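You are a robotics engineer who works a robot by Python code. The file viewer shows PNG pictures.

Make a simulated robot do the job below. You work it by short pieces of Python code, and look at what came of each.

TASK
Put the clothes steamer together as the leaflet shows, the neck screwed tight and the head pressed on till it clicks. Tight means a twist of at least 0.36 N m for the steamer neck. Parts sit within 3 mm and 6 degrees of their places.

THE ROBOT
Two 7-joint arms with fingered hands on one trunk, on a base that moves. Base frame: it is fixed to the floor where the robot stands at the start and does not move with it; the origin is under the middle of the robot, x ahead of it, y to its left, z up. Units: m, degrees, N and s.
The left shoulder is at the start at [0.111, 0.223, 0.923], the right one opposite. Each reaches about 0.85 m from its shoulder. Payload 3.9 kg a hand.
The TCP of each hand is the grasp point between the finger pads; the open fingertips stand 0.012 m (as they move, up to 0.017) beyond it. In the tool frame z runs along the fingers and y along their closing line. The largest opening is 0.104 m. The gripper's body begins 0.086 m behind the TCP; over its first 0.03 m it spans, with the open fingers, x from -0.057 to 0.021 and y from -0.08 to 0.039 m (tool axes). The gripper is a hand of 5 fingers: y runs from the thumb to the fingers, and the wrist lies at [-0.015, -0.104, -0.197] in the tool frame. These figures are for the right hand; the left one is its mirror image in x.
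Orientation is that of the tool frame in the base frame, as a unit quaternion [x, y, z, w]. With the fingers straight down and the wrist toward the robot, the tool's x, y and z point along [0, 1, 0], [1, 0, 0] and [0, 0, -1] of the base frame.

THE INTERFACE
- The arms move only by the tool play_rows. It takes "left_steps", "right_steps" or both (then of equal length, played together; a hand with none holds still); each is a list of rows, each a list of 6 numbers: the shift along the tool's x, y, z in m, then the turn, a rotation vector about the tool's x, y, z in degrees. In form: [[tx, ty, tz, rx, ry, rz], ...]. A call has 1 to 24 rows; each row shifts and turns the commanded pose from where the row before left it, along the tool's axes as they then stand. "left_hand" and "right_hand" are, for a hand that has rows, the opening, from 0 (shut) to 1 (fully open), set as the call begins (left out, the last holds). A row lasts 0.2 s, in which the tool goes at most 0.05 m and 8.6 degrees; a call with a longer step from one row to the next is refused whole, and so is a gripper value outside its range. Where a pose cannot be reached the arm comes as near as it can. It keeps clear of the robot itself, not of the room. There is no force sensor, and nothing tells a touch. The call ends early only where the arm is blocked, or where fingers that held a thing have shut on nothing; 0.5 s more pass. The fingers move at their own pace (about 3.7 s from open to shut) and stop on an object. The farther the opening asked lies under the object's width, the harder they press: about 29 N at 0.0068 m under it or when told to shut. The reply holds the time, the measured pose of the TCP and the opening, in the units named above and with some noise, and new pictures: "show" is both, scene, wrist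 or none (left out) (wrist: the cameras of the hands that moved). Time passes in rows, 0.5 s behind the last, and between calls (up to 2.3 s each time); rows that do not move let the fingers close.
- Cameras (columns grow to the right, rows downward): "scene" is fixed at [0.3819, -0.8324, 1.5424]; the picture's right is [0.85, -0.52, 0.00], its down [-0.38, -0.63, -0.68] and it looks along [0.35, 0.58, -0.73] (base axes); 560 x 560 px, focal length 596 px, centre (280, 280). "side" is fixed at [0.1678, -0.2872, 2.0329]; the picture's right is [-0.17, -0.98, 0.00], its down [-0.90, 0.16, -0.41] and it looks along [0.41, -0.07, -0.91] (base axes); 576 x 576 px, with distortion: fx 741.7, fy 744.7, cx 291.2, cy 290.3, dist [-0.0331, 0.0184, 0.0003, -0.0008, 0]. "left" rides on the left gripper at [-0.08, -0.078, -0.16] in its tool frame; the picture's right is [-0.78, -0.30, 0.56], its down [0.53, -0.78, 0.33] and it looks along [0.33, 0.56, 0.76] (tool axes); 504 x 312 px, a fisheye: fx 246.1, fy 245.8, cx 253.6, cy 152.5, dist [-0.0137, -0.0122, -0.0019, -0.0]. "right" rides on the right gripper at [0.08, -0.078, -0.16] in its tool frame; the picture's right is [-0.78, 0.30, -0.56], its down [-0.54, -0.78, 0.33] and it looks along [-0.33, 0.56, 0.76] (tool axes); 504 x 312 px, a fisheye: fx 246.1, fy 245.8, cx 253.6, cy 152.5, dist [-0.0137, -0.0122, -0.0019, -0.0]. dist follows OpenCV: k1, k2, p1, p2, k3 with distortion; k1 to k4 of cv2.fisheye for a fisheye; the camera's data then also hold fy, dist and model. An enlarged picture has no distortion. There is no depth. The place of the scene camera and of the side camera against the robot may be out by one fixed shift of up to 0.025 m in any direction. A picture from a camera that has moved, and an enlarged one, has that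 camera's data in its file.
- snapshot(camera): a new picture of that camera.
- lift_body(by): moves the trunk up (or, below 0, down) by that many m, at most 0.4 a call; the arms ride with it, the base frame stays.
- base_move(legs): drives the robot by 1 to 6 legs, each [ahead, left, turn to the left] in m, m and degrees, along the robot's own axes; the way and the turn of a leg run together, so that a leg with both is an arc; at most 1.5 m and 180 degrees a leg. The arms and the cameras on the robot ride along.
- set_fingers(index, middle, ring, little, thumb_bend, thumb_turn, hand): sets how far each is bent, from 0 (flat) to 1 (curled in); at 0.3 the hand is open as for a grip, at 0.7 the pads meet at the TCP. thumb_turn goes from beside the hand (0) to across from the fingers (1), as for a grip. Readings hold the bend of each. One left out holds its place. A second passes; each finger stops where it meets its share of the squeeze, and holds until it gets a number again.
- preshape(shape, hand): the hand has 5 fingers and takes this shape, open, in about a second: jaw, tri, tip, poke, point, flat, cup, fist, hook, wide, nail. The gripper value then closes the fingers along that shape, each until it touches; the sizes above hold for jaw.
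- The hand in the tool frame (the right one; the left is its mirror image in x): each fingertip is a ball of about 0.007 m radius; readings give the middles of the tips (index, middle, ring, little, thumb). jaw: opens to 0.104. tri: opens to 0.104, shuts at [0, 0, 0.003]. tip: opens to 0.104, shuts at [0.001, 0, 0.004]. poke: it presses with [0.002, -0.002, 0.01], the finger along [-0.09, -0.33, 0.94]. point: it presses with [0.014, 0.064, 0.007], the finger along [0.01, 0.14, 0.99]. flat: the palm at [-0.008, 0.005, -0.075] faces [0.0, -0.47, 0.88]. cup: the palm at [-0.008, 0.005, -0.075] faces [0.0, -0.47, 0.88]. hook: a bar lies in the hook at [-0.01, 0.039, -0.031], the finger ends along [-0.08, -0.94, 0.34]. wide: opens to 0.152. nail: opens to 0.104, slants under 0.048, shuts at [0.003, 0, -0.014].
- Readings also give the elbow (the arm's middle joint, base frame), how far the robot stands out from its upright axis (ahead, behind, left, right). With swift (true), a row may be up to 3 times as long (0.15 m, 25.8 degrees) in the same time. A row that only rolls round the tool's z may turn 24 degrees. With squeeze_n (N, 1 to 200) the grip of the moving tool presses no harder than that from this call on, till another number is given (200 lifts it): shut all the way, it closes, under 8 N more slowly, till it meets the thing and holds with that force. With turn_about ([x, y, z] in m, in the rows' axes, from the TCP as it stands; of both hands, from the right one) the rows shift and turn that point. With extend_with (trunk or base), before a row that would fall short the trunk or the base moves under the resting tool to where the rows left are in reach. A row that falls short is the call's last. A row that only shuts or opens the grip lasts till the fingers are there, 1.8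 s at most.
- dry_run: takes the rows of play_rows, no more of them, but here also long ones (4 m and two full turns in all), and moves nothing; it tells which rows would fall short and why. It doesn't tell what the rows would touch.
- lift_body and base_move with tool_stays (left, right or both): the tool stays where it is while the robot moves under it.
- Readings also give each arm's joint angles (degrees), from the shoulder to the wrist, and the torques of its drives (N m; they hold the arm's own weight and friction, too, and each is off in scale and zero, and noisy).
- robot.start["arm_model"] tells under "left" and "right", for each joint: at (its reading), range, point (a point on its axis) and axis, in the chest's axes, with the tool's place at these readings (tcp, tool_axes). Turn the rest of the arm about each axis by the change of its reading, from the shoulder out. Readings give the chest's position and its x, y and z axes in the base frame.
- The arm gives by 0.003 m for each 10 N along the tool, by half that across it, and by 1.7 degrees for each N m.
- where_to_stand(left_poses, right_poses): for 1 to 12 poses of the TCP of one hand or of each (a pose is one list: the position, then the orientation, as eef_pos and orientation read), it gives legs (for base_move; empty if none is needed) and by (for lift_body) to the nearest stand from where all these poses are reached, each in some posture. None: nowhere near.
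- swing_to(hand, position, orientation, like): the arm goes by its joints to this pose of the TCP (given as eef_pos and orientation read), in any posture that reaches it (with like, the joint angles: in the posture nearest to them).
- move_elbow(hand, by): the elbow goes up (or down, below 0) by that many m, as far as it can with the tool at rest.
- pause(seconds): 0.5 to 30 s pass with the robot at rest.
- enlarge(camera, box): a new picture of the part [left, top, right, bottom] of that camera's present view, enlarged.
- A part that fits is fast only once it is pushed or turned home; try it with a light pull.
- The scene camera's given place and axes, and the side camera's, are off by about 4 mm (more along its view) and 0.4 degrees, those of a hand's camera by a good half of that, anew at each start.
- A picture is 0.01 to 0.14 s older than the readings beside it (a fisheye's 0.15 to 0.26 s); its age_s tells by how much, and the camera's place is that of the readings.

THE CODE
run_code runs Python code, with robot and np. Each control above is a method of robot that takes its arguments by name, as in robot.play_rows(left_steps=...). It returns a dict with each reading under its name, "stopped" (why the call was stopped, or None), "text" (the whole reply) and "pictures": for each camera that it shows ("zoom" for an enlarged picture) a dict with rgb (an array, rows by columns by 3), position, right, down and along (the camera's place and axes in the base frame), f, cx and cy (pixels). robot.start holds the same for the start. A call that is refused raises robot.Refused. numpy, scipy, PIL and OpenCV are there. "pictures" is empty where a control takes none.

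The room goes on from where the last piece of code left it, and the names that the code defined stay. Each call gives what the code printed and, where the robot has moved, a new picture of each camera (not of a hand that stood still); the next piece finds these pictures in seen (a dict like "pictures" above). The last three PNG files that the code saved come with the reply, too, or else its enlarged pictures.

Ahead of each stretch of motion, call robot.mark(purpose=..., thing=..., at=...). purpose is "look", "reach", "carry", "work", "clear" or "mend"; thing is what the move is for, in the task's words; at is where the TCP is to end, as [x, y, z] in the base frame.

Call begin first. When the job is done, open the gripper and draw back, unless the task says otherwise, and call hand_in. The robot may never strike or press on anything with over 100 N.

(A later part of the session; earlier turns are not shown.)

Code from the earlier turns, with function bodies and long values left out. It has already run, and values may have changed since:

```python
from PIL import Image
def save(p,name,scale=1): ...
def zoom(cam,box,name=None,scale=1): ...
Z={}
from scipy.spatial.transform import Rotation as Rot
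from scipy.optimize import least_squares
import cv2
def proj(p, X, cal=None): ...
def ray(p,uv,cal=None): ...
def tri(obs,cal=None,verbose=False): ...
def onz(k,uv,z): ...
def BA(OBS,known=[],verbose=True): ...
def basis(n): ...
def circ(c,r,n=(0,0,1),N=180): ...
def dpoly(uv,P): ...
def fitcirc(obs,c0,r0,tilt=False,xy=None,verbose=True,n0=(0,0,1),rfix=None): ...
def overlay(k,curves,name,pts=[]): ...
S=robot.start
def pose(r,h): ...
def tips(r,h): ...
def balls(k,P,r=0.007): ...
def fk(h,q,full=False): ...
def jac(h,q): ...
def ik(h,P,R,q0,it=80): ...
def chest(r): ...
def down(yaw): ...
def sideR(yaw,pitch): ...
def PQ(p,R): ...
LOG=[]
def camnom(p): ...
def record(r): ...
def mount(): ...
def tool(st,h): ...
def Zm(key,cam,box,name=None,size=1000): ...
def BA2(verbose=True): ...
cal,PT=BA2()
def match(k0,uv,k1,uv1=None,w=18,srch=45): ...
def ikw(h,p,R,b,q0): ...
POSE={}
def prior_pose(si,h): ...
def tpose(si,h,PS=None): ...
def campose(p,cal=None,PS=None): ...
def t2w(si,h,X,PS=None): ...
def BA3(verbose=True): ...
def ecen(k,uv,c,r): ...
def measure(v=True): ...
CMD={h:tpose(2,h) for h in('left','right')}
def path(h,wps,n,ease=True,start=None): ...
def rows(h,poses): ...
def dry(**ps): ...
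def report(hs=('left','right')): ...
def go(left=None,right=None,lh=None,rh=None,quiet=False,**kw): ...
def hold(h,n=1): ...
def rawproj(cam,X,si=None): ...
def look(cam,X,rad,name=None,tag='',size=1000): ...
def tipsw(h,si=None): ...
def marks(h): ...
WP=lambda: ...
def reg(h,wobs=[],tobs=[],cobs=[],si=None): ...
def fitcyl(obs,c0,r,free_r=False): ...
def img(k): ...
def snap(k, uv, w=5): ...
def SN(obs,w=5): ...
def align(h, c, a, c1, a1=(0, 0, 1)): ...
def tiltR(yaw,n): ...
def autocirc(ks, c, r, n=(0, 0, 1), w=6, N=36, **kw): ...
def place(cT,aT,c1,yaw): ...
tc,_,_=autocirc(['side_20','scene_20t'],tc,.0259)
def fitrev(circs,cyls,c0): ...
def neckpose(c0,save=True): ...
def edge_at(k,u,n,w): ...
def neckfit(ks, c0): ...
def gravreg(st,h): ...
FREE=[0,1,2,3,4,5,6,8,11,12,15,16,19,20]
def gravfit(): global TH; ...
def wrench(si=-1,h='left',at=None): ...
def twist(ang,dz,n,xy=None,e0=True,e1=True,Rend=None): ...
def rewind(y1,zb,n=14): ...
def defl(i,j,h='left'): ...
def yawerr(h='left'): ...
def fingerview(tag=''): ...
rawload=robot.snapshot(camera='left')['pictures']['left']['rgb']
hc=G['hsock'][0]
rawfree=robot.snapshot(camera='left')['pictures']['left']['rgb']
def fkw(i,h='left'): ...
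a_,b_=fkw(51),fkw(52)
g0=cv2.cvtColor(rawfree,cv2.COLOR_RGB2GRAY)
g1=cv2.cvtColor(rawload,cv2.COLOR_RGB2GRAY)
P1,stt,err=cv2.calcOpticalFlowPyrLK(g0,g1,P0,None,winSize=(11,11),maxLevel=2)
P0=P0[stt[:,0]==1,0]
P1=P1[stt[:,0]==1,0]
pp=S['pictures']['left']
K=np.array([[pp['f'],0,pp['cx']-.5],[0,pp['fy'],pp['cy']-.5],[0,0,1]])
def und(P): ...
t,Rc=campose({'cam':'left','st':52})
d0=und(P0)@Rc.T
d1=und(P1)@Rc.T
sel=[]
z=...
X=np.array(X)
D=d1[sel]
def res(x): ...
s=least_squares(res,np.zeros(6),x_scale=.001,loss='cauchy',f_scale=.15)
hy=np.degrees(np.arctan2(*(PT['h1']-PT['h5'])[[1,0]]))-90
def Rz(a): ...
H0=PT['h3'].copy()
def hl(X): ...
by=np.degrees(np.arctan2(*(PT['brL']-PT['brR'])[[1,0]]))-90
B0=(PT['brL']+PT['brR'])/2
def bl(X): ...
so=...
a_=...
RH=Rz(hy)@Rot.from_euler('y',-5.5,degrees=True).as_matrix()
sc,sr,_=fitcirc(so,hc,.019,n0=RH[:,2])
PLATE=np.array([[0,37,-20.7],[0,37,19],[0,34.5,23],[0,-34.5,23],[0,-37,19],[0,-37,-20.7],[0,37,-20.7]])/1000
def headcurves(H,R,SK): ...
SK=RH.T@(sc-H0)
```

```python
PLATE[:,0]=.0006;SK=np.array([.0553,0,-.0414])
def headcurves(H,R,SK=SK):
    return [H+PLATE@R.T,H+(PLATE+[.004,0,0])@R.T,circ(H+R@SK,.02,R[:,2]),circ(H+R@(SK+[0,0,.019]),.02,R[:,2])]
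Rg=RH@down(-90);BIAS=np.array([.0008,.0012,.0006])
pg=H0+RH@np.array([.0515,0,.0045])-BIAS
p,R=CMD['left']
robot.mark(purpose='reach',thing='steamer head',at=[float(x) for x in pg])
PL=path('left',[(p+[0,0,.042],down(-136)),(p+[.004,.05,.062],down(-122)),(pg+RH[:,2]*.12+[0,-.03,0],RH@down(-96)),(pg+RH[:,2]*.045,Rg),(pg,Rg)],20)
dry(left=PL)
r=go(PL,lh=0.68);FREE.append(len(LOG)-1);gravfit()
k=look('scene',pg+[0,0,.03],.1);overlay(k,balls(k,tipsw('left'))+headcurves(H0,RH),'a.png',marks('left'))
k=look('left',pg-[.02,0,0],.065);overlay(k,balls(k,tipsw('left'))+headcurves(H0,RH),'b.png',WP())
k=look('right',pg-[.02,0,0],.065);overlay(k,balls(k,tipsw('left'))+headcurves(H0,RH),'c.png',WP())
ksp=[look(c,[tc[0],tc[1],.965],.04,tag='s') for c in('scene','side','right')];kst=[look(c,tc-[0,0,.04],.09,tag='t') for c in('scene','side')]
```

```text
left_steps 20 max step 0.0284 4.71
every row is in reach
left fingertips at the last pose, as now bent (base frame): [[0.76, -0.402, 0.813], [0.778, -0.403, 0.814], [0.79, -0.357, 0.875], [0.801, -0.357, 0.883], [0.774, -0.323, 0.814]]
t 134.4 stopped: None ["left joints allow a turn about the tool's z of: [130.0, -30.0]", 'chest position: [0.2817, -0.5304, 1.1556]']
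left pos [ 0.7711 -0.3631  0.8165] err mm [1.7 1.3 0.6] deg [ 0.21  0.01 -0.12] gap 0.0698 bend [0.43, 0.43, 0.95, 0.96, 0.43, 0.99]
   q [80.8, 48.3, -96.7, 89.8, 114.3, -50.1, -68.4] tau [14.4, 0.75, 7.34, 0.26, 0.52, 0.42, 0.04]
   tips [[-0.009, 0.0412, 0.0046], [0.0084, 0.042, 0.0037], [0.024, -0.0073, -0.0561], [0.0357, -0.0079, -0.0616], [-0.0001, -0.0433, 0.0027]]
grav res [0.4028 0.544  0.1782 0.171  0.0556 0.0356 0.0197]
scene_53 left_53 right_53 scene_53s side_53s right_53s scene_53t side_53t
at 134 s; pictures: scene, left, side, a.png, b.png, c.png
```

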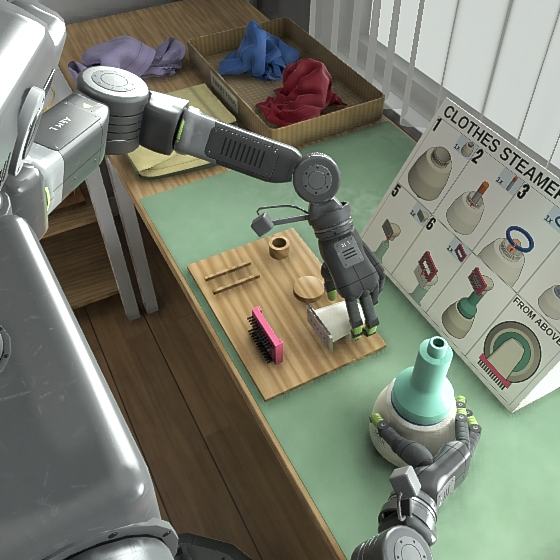

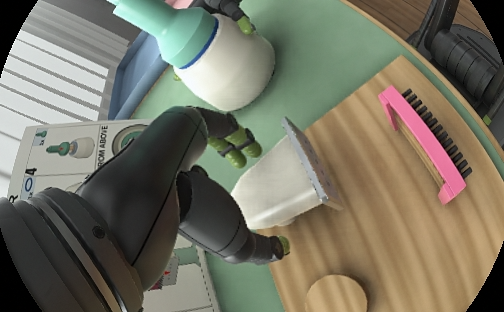

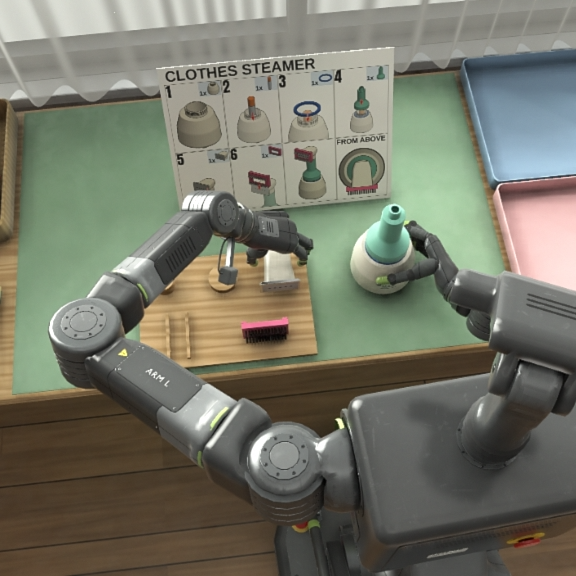

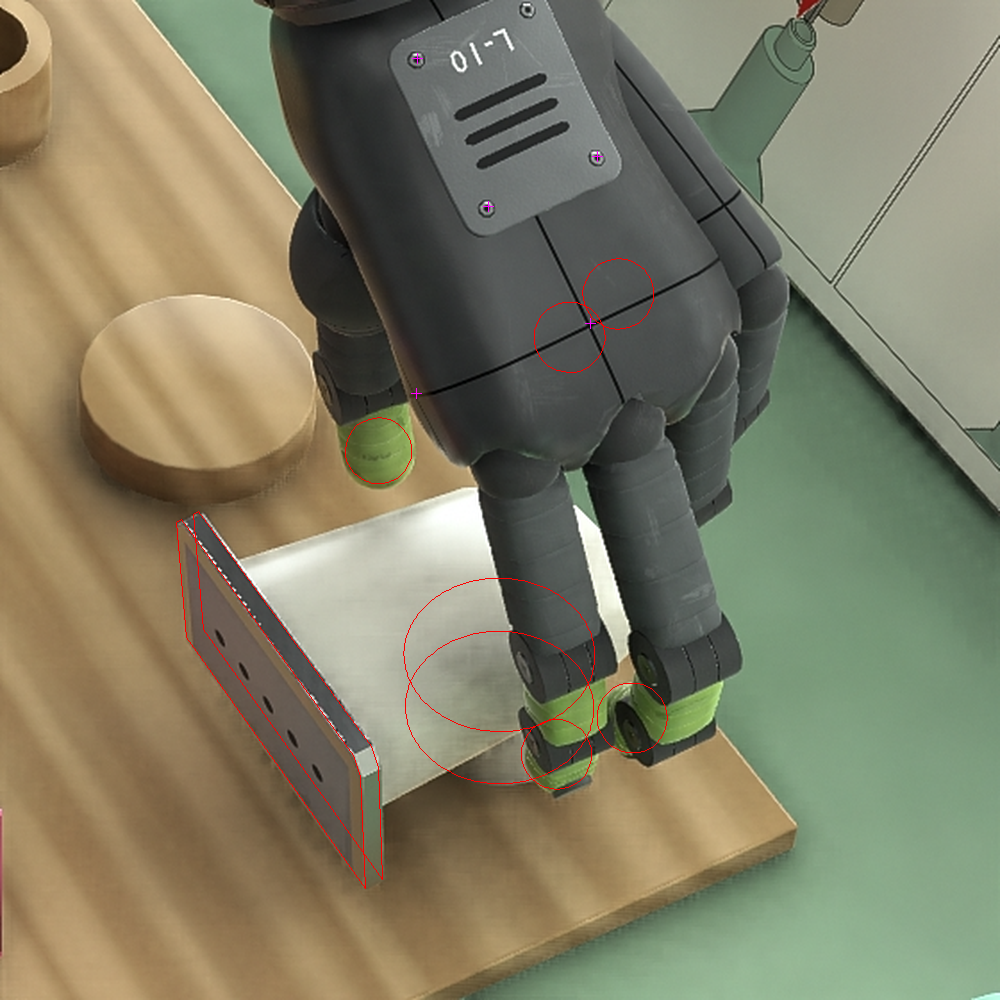

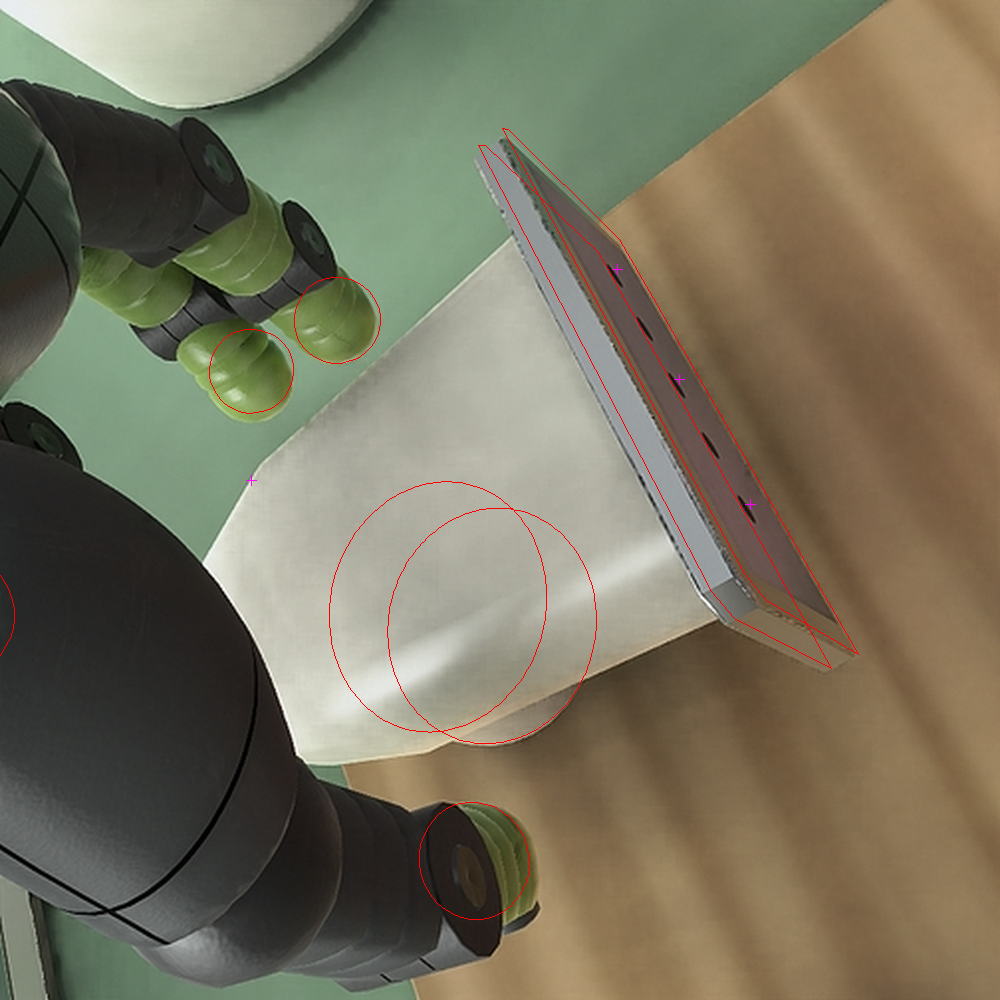

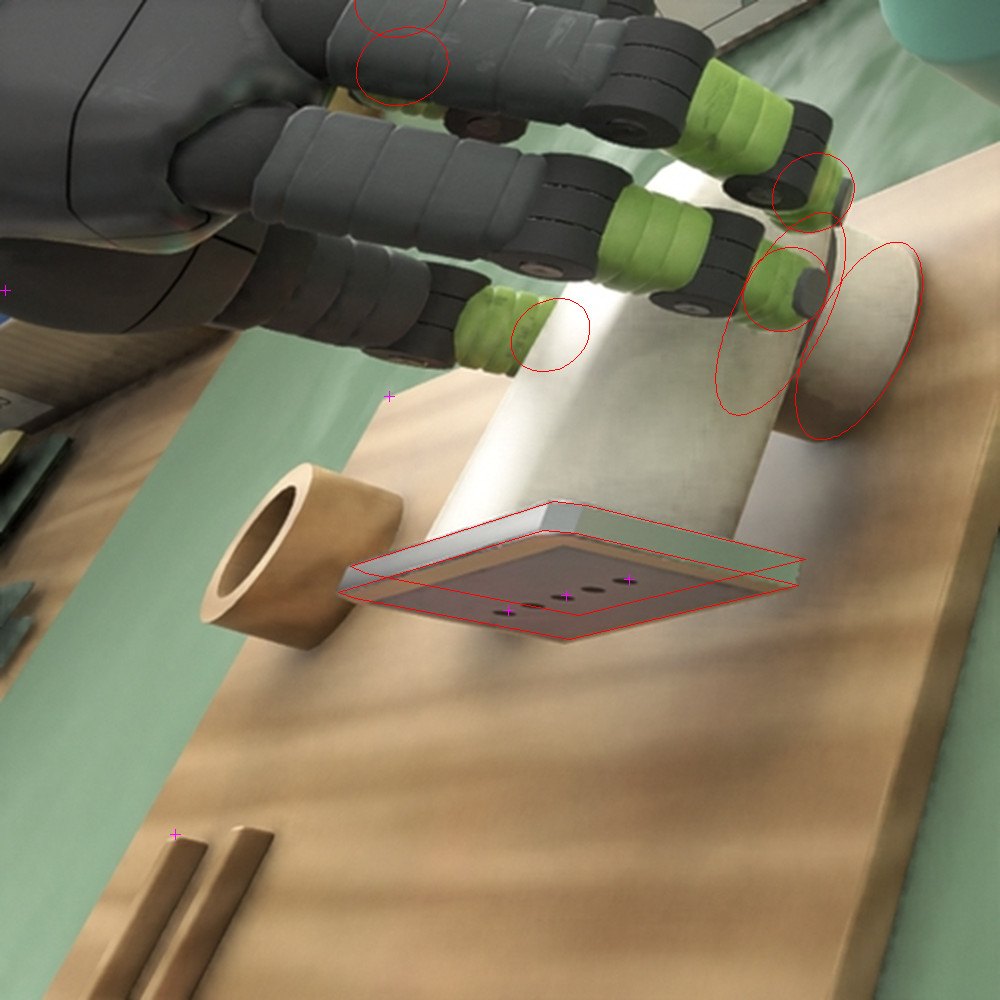

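```python
r=go(hold('left',2),lh=0.0,squeeze_n=26)
k=look('left',pg-[.02,0,0],.065);overlay(k,balls(k,tipsw('left'))+headcurves(H0,RH),'a.png',WP())
def side_by_side(keys,name,curves=[],pts=[],size=1000):
    ims=[]
    for k in keys: overlay(k,curves,'tmp.jpg',pts);ims.append(Image.open('tmp.jpg').copy())
    W=Image.new('RGB',(1000*len(ims),1000))
    for i,im in enumerate(ims): W.paste(im,(1000*i,0))
    W.save(name)
overlay('scene_53s',[],'b.png');overlay('side_53s',[],'c.png')
```

```text
t 137.3 stopped: None ["left joints allow a turn about the tool's z of: [130.0, -30.0]", 'chest position: [0.2817, -0.5304, 1.1557]']
left pos [ 0.771  -0.3632  0.817 ] err mm [1.7 1.3 1.1] deg [ 0.22 -0.14 -0.17] gap 0.037 bend [0.54, 0.55, 1.0, 1.0, 0.55, 1.0]
   q [80.8, 48.4, -96.7, 89.9, 114.2, -50.1, -68.4] tau [11.9, 2.28, 5.92, 0.68, 0.33, 0.13, 0.03]
   tips [[-0.0086, 0.0276, 0.0043], [0.0094, 0.0265, 0.0041], [0.0249, -0.0062, -0.0651], [0.0362, -0.0062, -0.07], [0.0, -0.0301, 0.0027]]
left_54
at 137 s; pictures: scene, left, side, a.png, b.png, c.png
```

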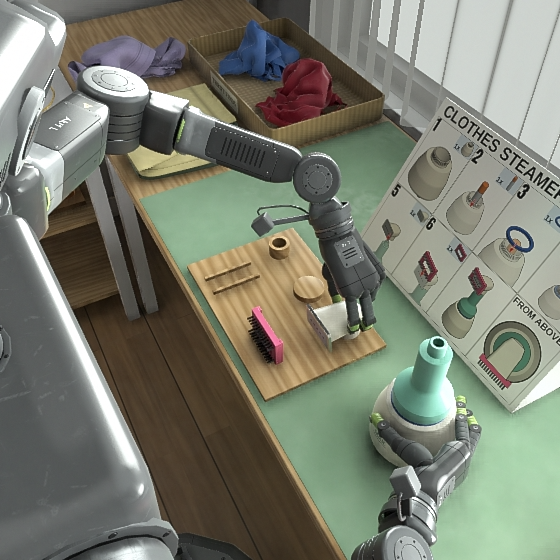

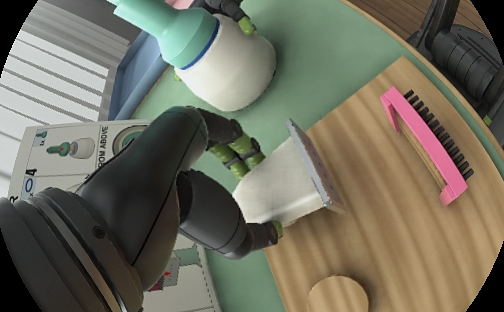

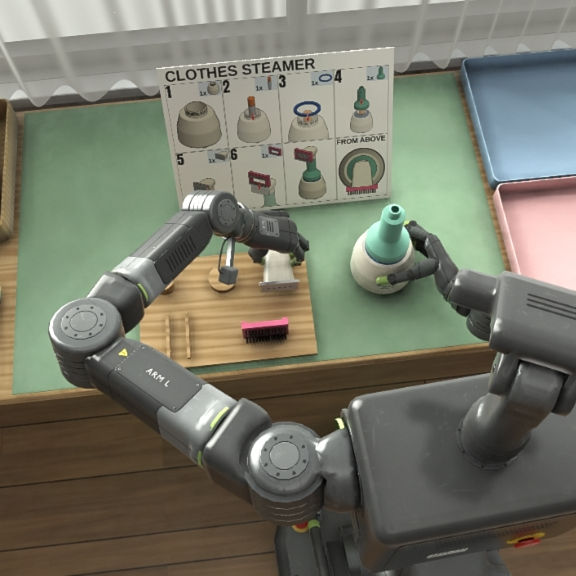

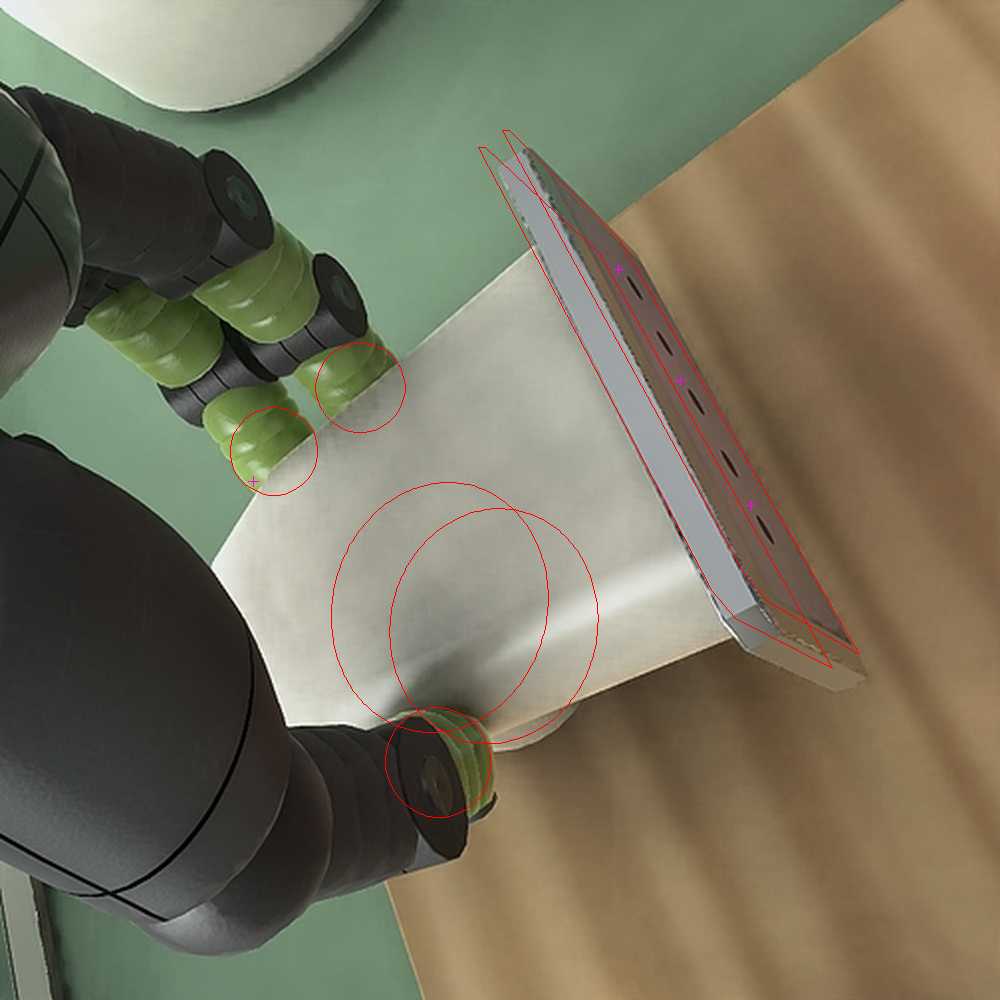

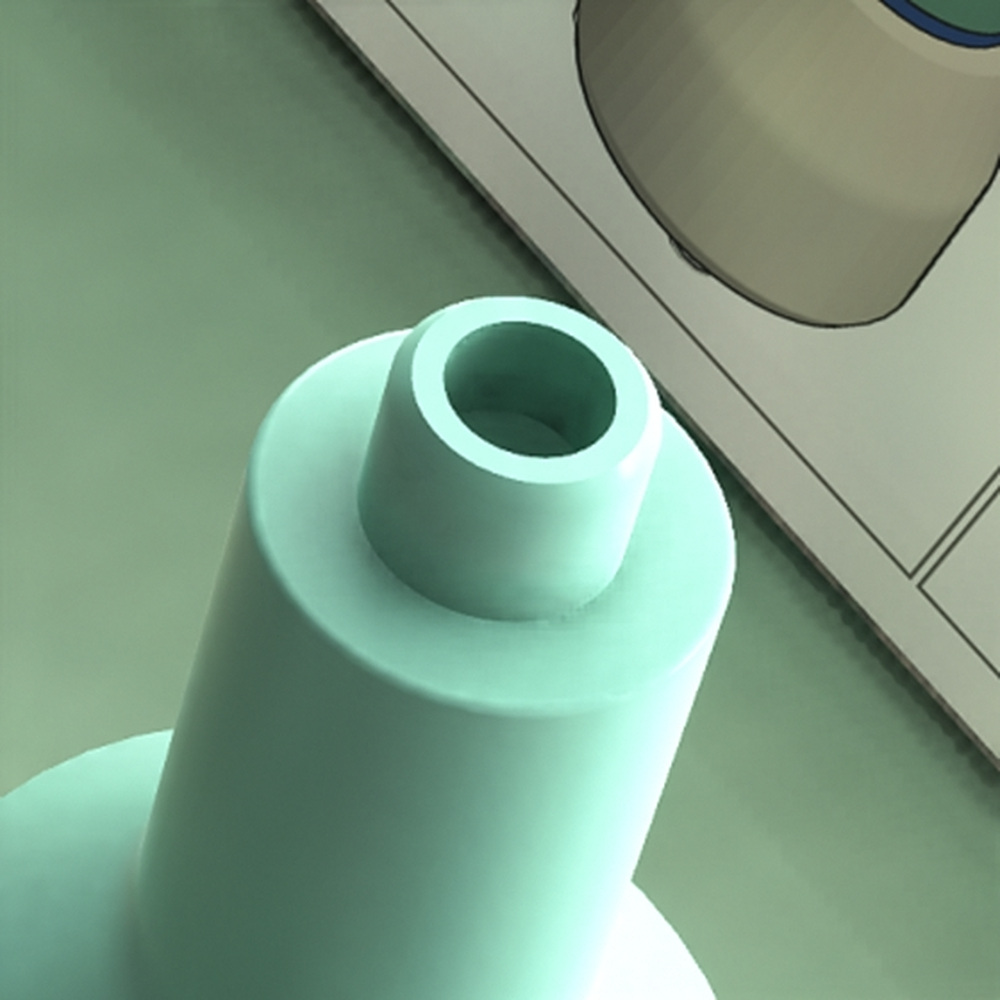

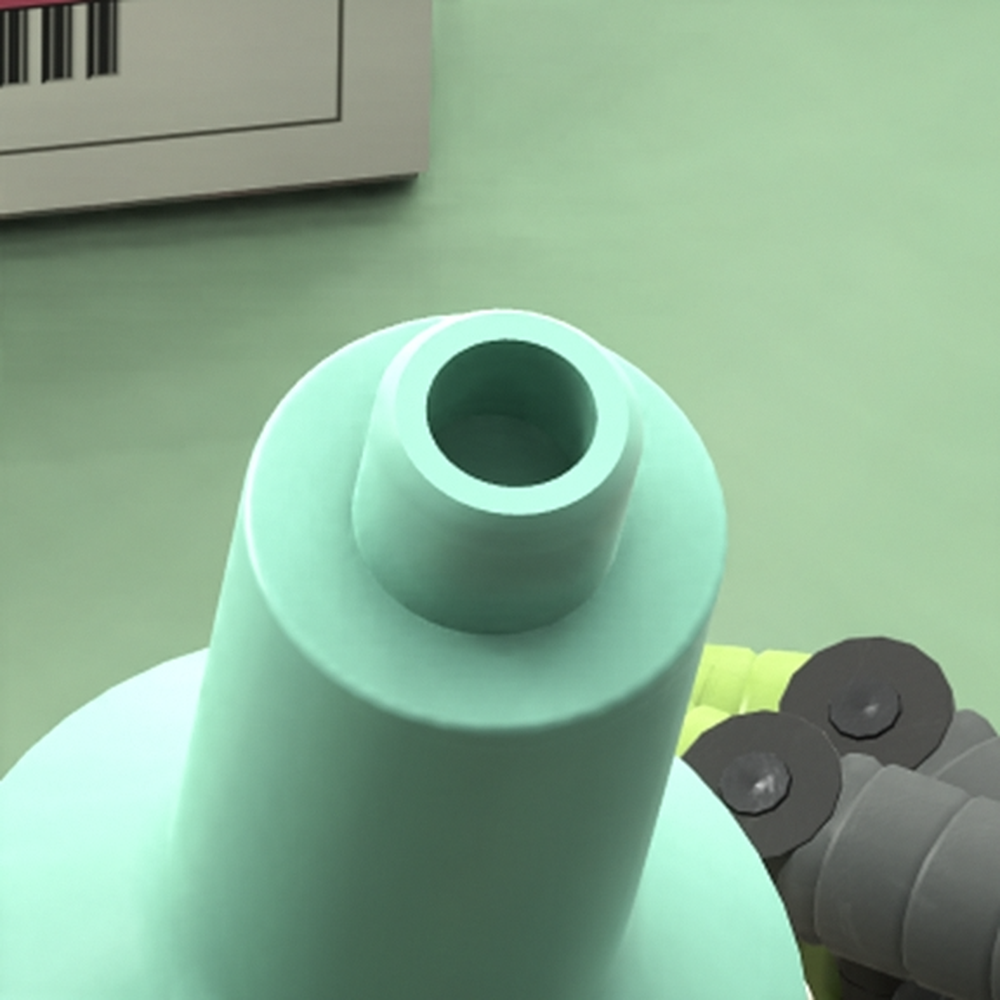

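```python
sp,_,_=fitcirc(SN({'scene_53s':[(443,378),(617,402),(515,321),(545,457)],'side_53s':[(426,410),(598,415),(508,338),(516,487)]},3),[tc[0],tc[1],.978],.0068)
tt,_,_=fitcirc(SN({'scene_53s':[(248,485),(737,555),(535,716),(320,360),(700,445)],'side_53s':[(244,515),(727,525),(498,731),(320,365),(670,395)]},3),sp-[0,0,.018],.02)
p,R=CMD['left']
robot.mark(purpose='carry',thing='steamer head onto the neck',at=[float(sp[0]-.004),float(sp[1]),1.006])
piv=H0+RH@SK+[0,0,.008];D=Rot.from_rotvec(RH[:,1]*np.radians(4)).as_matrix()
r=go(path('left',[(piv+D@(p-piv)+[0,0,.035],D@R)],6));wrench()
q=CMD['left'][0]-[.02,0,.01]
look('scene',q,.07,'a.png');look('left',q,.065,'b.png');look('right',q,.07,'c.png')
```

```text
c [ 0.7484 -0.5609  0.9784] r 0.0069 n [0. 0. 1.] rms 0.5
c [ 0.7487 -0.5609  0.9606] r 0.0198 n [0. 0. 1.] rms 0.8
t 138.9 stopped: None ["left joints allow a turn about the tool's z of: [130.0, -40.0]", 'chest position: [0.2819, -0.5303, 1.1556]']
left pos [ 0.7734 -0.3637  0.8514] err mm [ 1.4  0.9 -0.1] deg [ 0.11  0.09 -0.26] gap 0.0367 bend [0.54, 0.55, 1.0, 1.0, 0.55, 1.0]
   q [83.8, 47.4, -94.6, 87.9, 117.4, -57.5, -65.9] tau [15.28, 0.43, 7.15, 0.13, 0.72, 0.32, 0.03]
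   tips [[-0.0086, 0.0276, 0.0043], [0.0094, 0.0265, 0.0041], [0.0247, -0.0041, -0.0663], [0.0363, -0.0046, -0.0705], [-0.0009, -0.0288, 0.0031]]
hand exerts F [ 1.1 -0.   0.6] M [ 0.03  0.28 -0.14] sd [1.24 0.87 0.57 0.17 0.25 0.15] dtau [ 0.88 -0.37 -0.02 -0.17  0.08 -0.03  0.02]
scene_55 left_55 right_55
at 139 s; pictures: scene, left, side, a.png, b.png, c.png
```

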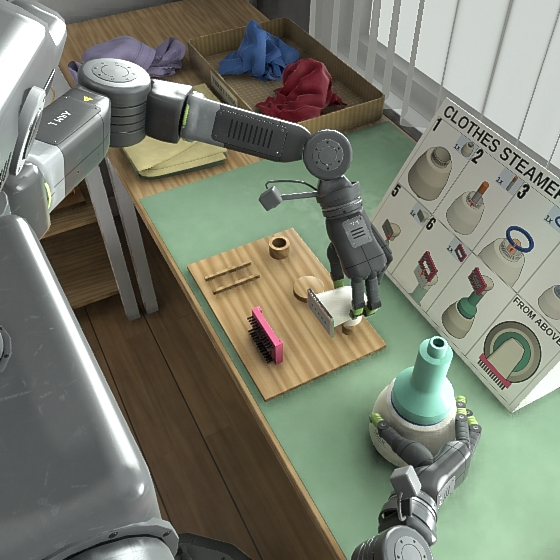

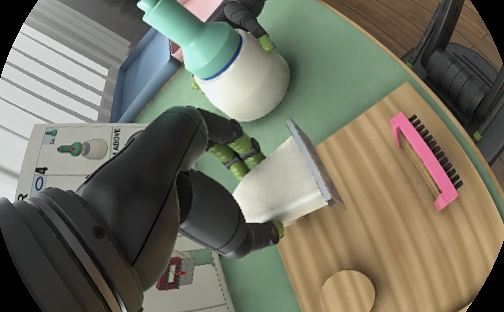

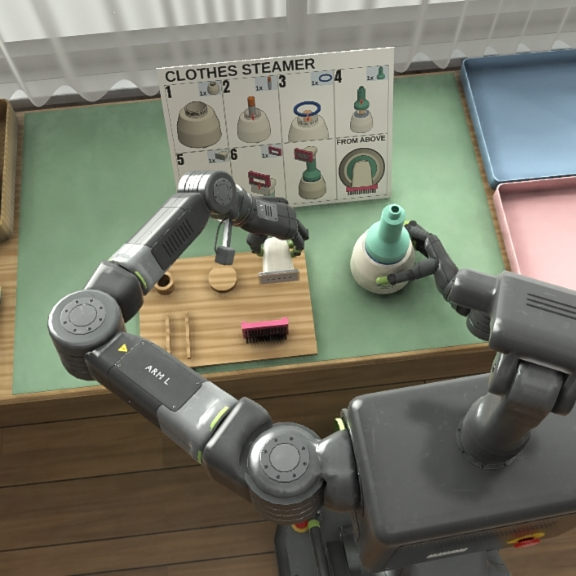

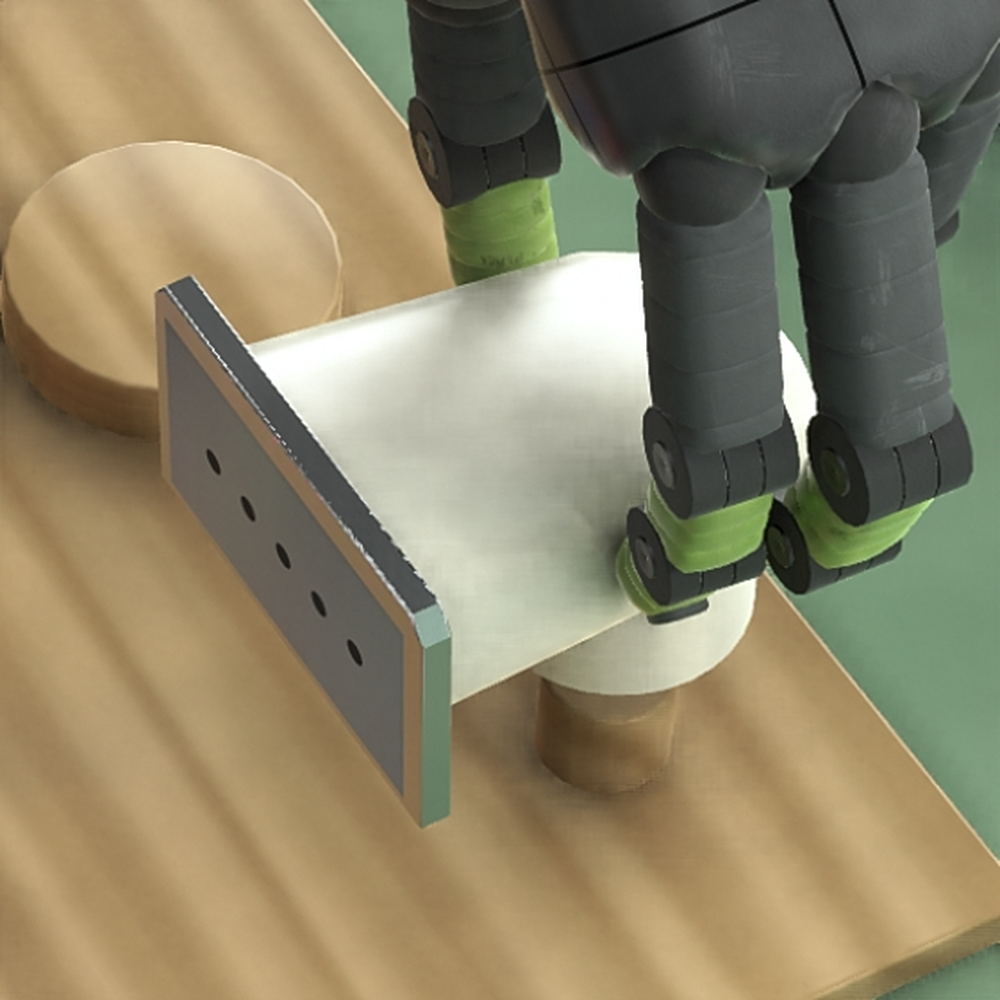

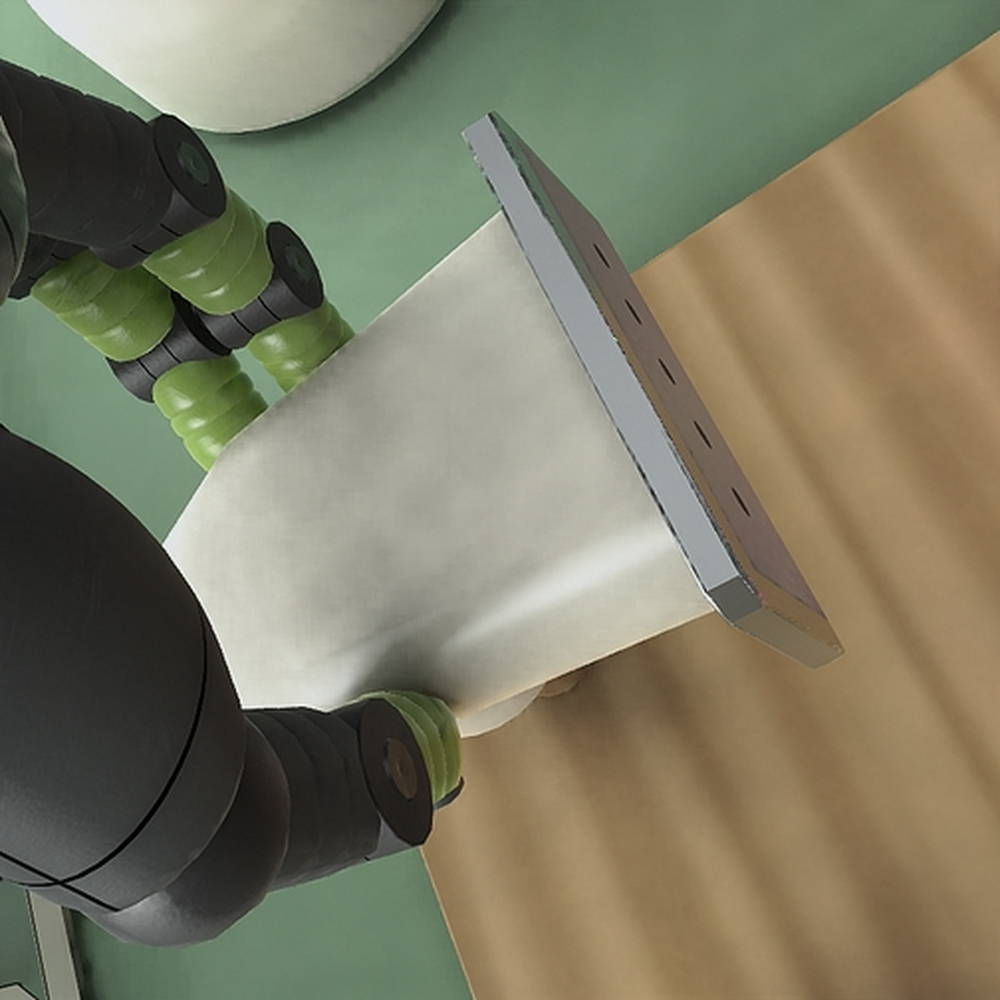

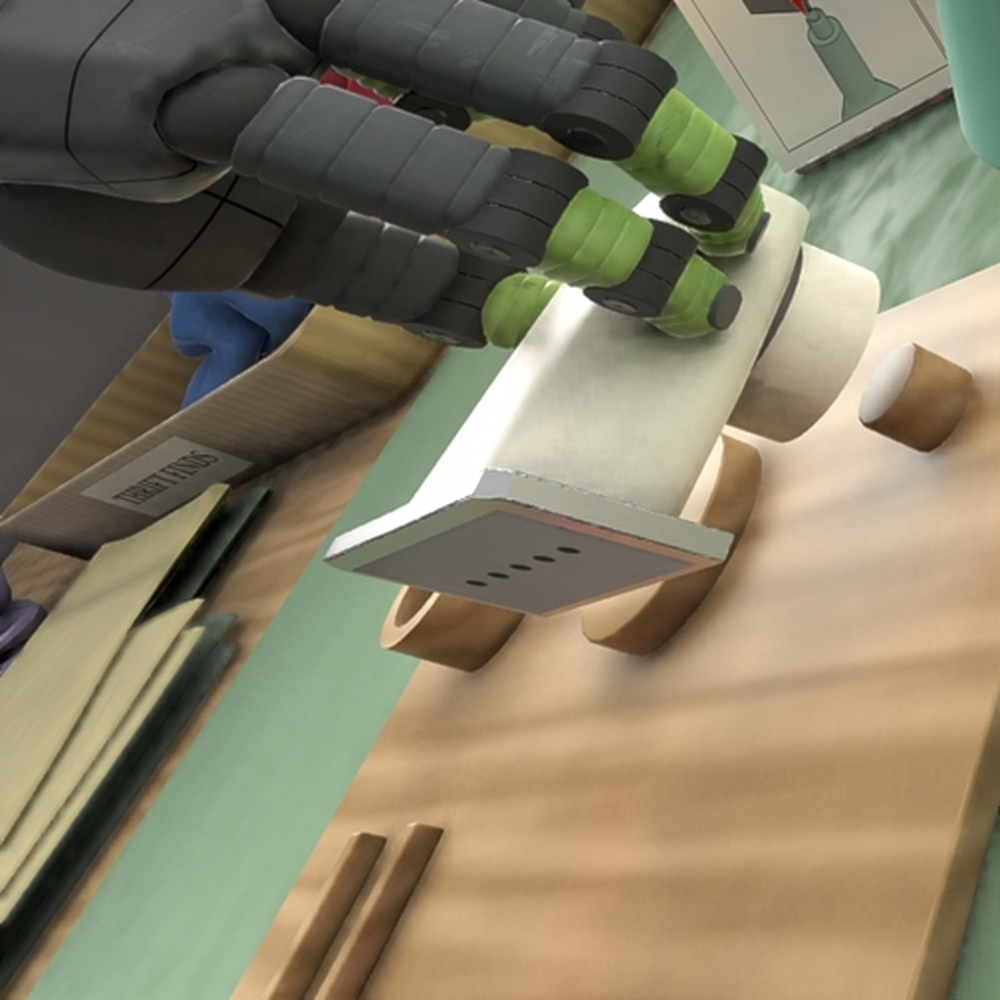

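```python
POSE[(55,'right')]=POSE[(52,'right')];POSE[(53,'right')]=POSE[(52,'right')]
HP=dict(x=.0006,t=.004,w=.037,wt=.0345,zt=.023,zs=.019,zb=-.0207,sx=.0553,sz=-.0414,hw=.01985)
def hmodel(P):
    M={'h%d'%(i+1):np.array([0,P['hw']*(1-i/2),0]) for i in range(5)}
    for s,sg in(('L',1),('R',-1)):
        for f,x in(('f',P['x']),('b',P['x']+P['t'])):
            M['top'+s+f]=np.array([x,sg*P['wt'],P['zt']]);M['side'+s+f]=np.array([x,sg*P['w'],P['zs']]);M['bot'+s+f]=np.array([x,sg*P['w'],P['zb']])
    return M
def hres(H,R,P,ob):
    M=hmodel(P);o=[];sk=H+R@np.array([P['sx'],0,P['sz']])
    for k,d in ob.get('pts',{}).items():
        for n,uv in d.items(): o+=list((proj(Z[k],H+R@M[n])-uv)*(1.5 if n[0]=='h' else .6))
    for k,v in ob.get('circ',{}).items(): C=proj(Z[k],circ(sk,.0198,R[:,2]));o+=[dpoly(u,C) for u in v]
    for k,v in ob.get('cyl',{}).items():
        for uv in v: t,d=ray(Z[k],uv);n=np.cross(d,R[:,2]);n/=np.linalg.norm(n);o.append(5000*(abs(n@(sk-t))-.0198))
    return o
def hfit(ob,H,R):
    un=lambda x:(H+x[:3],Rot.from_rotvec(x[3:]).as_matrix()@R)
    s=least_squares(lambda x:hres(*un(x),HP,ob),np.zeros(6),x_scale=[.001]*3+[.01]*3,loss='soft_l1');H_,R_=un(s.x)
    print('head',H_,'rpy',np.round(Rot.from_matrix(R_).as_euler('xyz',degrees=True),2),'socket',H_+R_@[HP['sx'],0,HP['sz']],'rms %.1f'%np.sqrt(np.mean(s.fun**2)));return H_,R_
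ob0=dict(pts={'scene_head':dict(h1=(221,464),h3=(285,553),h5=(350.5,644),topRf=(402,625),sideRf=(413,648),topRb=(425,612),sideRb=(437,637),botRf=(416,799),botRb=(440,787),topLf=(174,309),topLb=(196,299)),
 'side_head':dict(h1=(430.5,438),h3=(528,428),h5=(625.5,418),botLf=(350,478),botRf=(707,442)),
 'left_c':dict(h1=(607,512),h3=(689,457.5),h5=(774.5,401),botLf=(531,612)),
 'right_52h':dict(h1=(397,635),h3=(457,619),h5=(521,602),topRf=(434,550),sideRf=(471,553),topRb=(442,520),sideRb=(478,523),botRf=(697,607),botRb=(701,578),topLf=(226,615),topLb=(235,591),botLf=(462,667))},
 circ=so,cyl=SN({'right_52h':[(755,238),(800,257),(680,447),(705,456)],'scene_head':[(719,540),(718,570)],'left_c':[(454,470),(452,500)]},3))
ob1=dict(pts={'scene_55':dict(h1=(213,461),h3=(283,555.5),h5=(354.5,651.5),topRf=(414,618),sideRf=(425,649),topRb=(439,603),sideRb=(451,635),botRf=(421,828),botRb=(449,814),topLf=(165,286),topLb=(190,275)),
 'right_55':dict(h1=(476,582.5),h3=(521,567),h5=(568.5,550),topRf=(472,495),sideRf=(506,500),topRb=(483,468),sideRb=(515,473),botRf=(724,562),botRb=(734,535),topLf=(324,559),topLb=(336,538),botLf=(541,617))},
 circ=SN({'scene_55':[(620,694),(560,684),(700,678),(740,640)],'right_55':[(879,295),(862,355),(825,415),(785,441)]},3),cyl=SN({'right_55':[(820,249),(860,266),(735,427),(765,438)]},3))
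H1,R1=hfit(ob1,H0+[0,0,.04],Rz(hy))
kk=list(HP)
def un(x): return (H0+x[:3],Rot.from_rotvec(x[3:6]).as_matrix()@RH),(H1+x[6:9],Rot.from_rotvec(x[9:12]).as_matrix()@R1),dict(zip(kk,x[12:]))
def res(x): a,b,P=un(x);return hres(*a,P,ob0)+hres(*b,P,ob1)
s=least_squares(res,np.r_[np.zeros(12),[HP[k] for k in kk]],x_scale=.002,loss='soft_l1');_,(H1,R1),HP=un(s.x);print({k:round(1000*v,1) for k,v in HP.items()},np.sqrt(np.mean(s.fun**2)))
H1,R1=hfit(ob1,H1,R1);SK=np.array([HP['sx'],0,HP['sz']])
M=hmodel(HP);PLATE=np.array([M[n] for n in('botLf','sideLf','topLf','topRf','sideRf','botRf','botLf')])
def headcurves(H,R): return [H+PLATE@R.T,H+(PLATE+[HP['t'],0,0])@R.T,circ(H+R@SK,.0198,R[:,2])]
m0=(PT['maxL']+PT['maxR'])/2-PT['mouth'];print('MAX heading at start',np.degrees(np.arctan2(-m0[1],-m0[0])))
mL=onz('side_52t',(436,876),.794);mR=onz('side_52t',(598,860),.794);m1=(mL+mR)/2-tt;ty=np.degrees(np.arctan2(-m1[1],-m1[0]));print('now',ty)
```

```text
head [ 0.7215 -0.3576  0.841 ] rpy [-1.31 -3.48 -4.02] socket [ 0.779  -0.3626  0.803 ] rms 1.5
{'x': np.float64(0.7), 't': np.float64(4.1), 'w': np.float64(37.0), 'wt': np.float64(34.3), 'zt': np.float64(22.9), 'zs': np.float64(18.9), 'zb': np.float64(-20.7), 'sx': np.float64(55.5), 'sz': np.float64(-41.3), 'hw': np.float64(19.8)} 1.2301673416260823
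head [ 0.7214 -0.3575  0.841 ] rpy [-1.3  -3.38 -4.03] socket [ 0.7791 -0.3625  0.8031] rms 1.4
MAX heading at start -2.861956704223398
now -4.117874564016258
at 139 s; pictures: none, as the robot has not moved
```

```python
def bring(H,R,Ht,Rt,h='left'):
    p,Q=CMD[h];D=Rt@R.T;return Ht+D@(p-H),D@Q
AXN=(sp+tt)[:2]/2;RT=Rz(ty)
def headat(zb): return np.r_[AXN,zb]-RT@SK
pA,RA=bring(H1,R1,headat(sp[2]+.007),RT);p,R=CMD['left']
PL=path('left',[(p+[-.002,-.015,.1],RA),(pA+[.012,.11,.018],RA),(pA+[0,.006,.018],RA),(pA,RA)],18)
r=go(PL);wrench();iH0=len(LOG)-1
q=np.r_[AXN,1.0]-[.02,0,0]
look('scene',q,.07,'a.png');look('side',q,.07,'b.png');look('right',np.r_[AXN,.98],.035,'c.png');look('left',q,.065)
```

```text
t 143.7 stopped: None ["left joints allow a turn about the tool's z of: [90.0, -180.0]", 'chest position: [0.2837, -0.5331, 1.1541]']
left pos [ 0.7463 -0.5623  1.0356] err mm [2.1 1.9 1.6] deg [ 0.09 -0.11 -0.17] gap 0.0367 bend [0.54, 0.56, 1.0, 1.0, 0.55, 1.0]
   q [104.9, 22.6, -91.9, 87.1, 120.7, -63.1, -32.8] tau [16.52, 0.3, 7.62, -1.41, 0.59, 0.54, 0.02]
   tips [[-0.0086, 0.0276, 0.0043], [0.0094, 0.0265, 0.0041], [0.0247, -0.0041, -0.0663], [0.0363, -0.0046, -0.0705], [-0.0009, -0.0288, 0.0031]]
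hand exerts F [-0.1  0.8  1.3] M [-0.11  0.05 -0.03] sd [0.89 1.21 0.5  0.26 0.18 0.12] dtau [ 0.8   0.38  0.29 -0.11  0.15  0.01  0.01]
scene_56 side_56 right_56 left_56
at 144 s; pictures: scene, left, side, a.png, b.png, c.png
```

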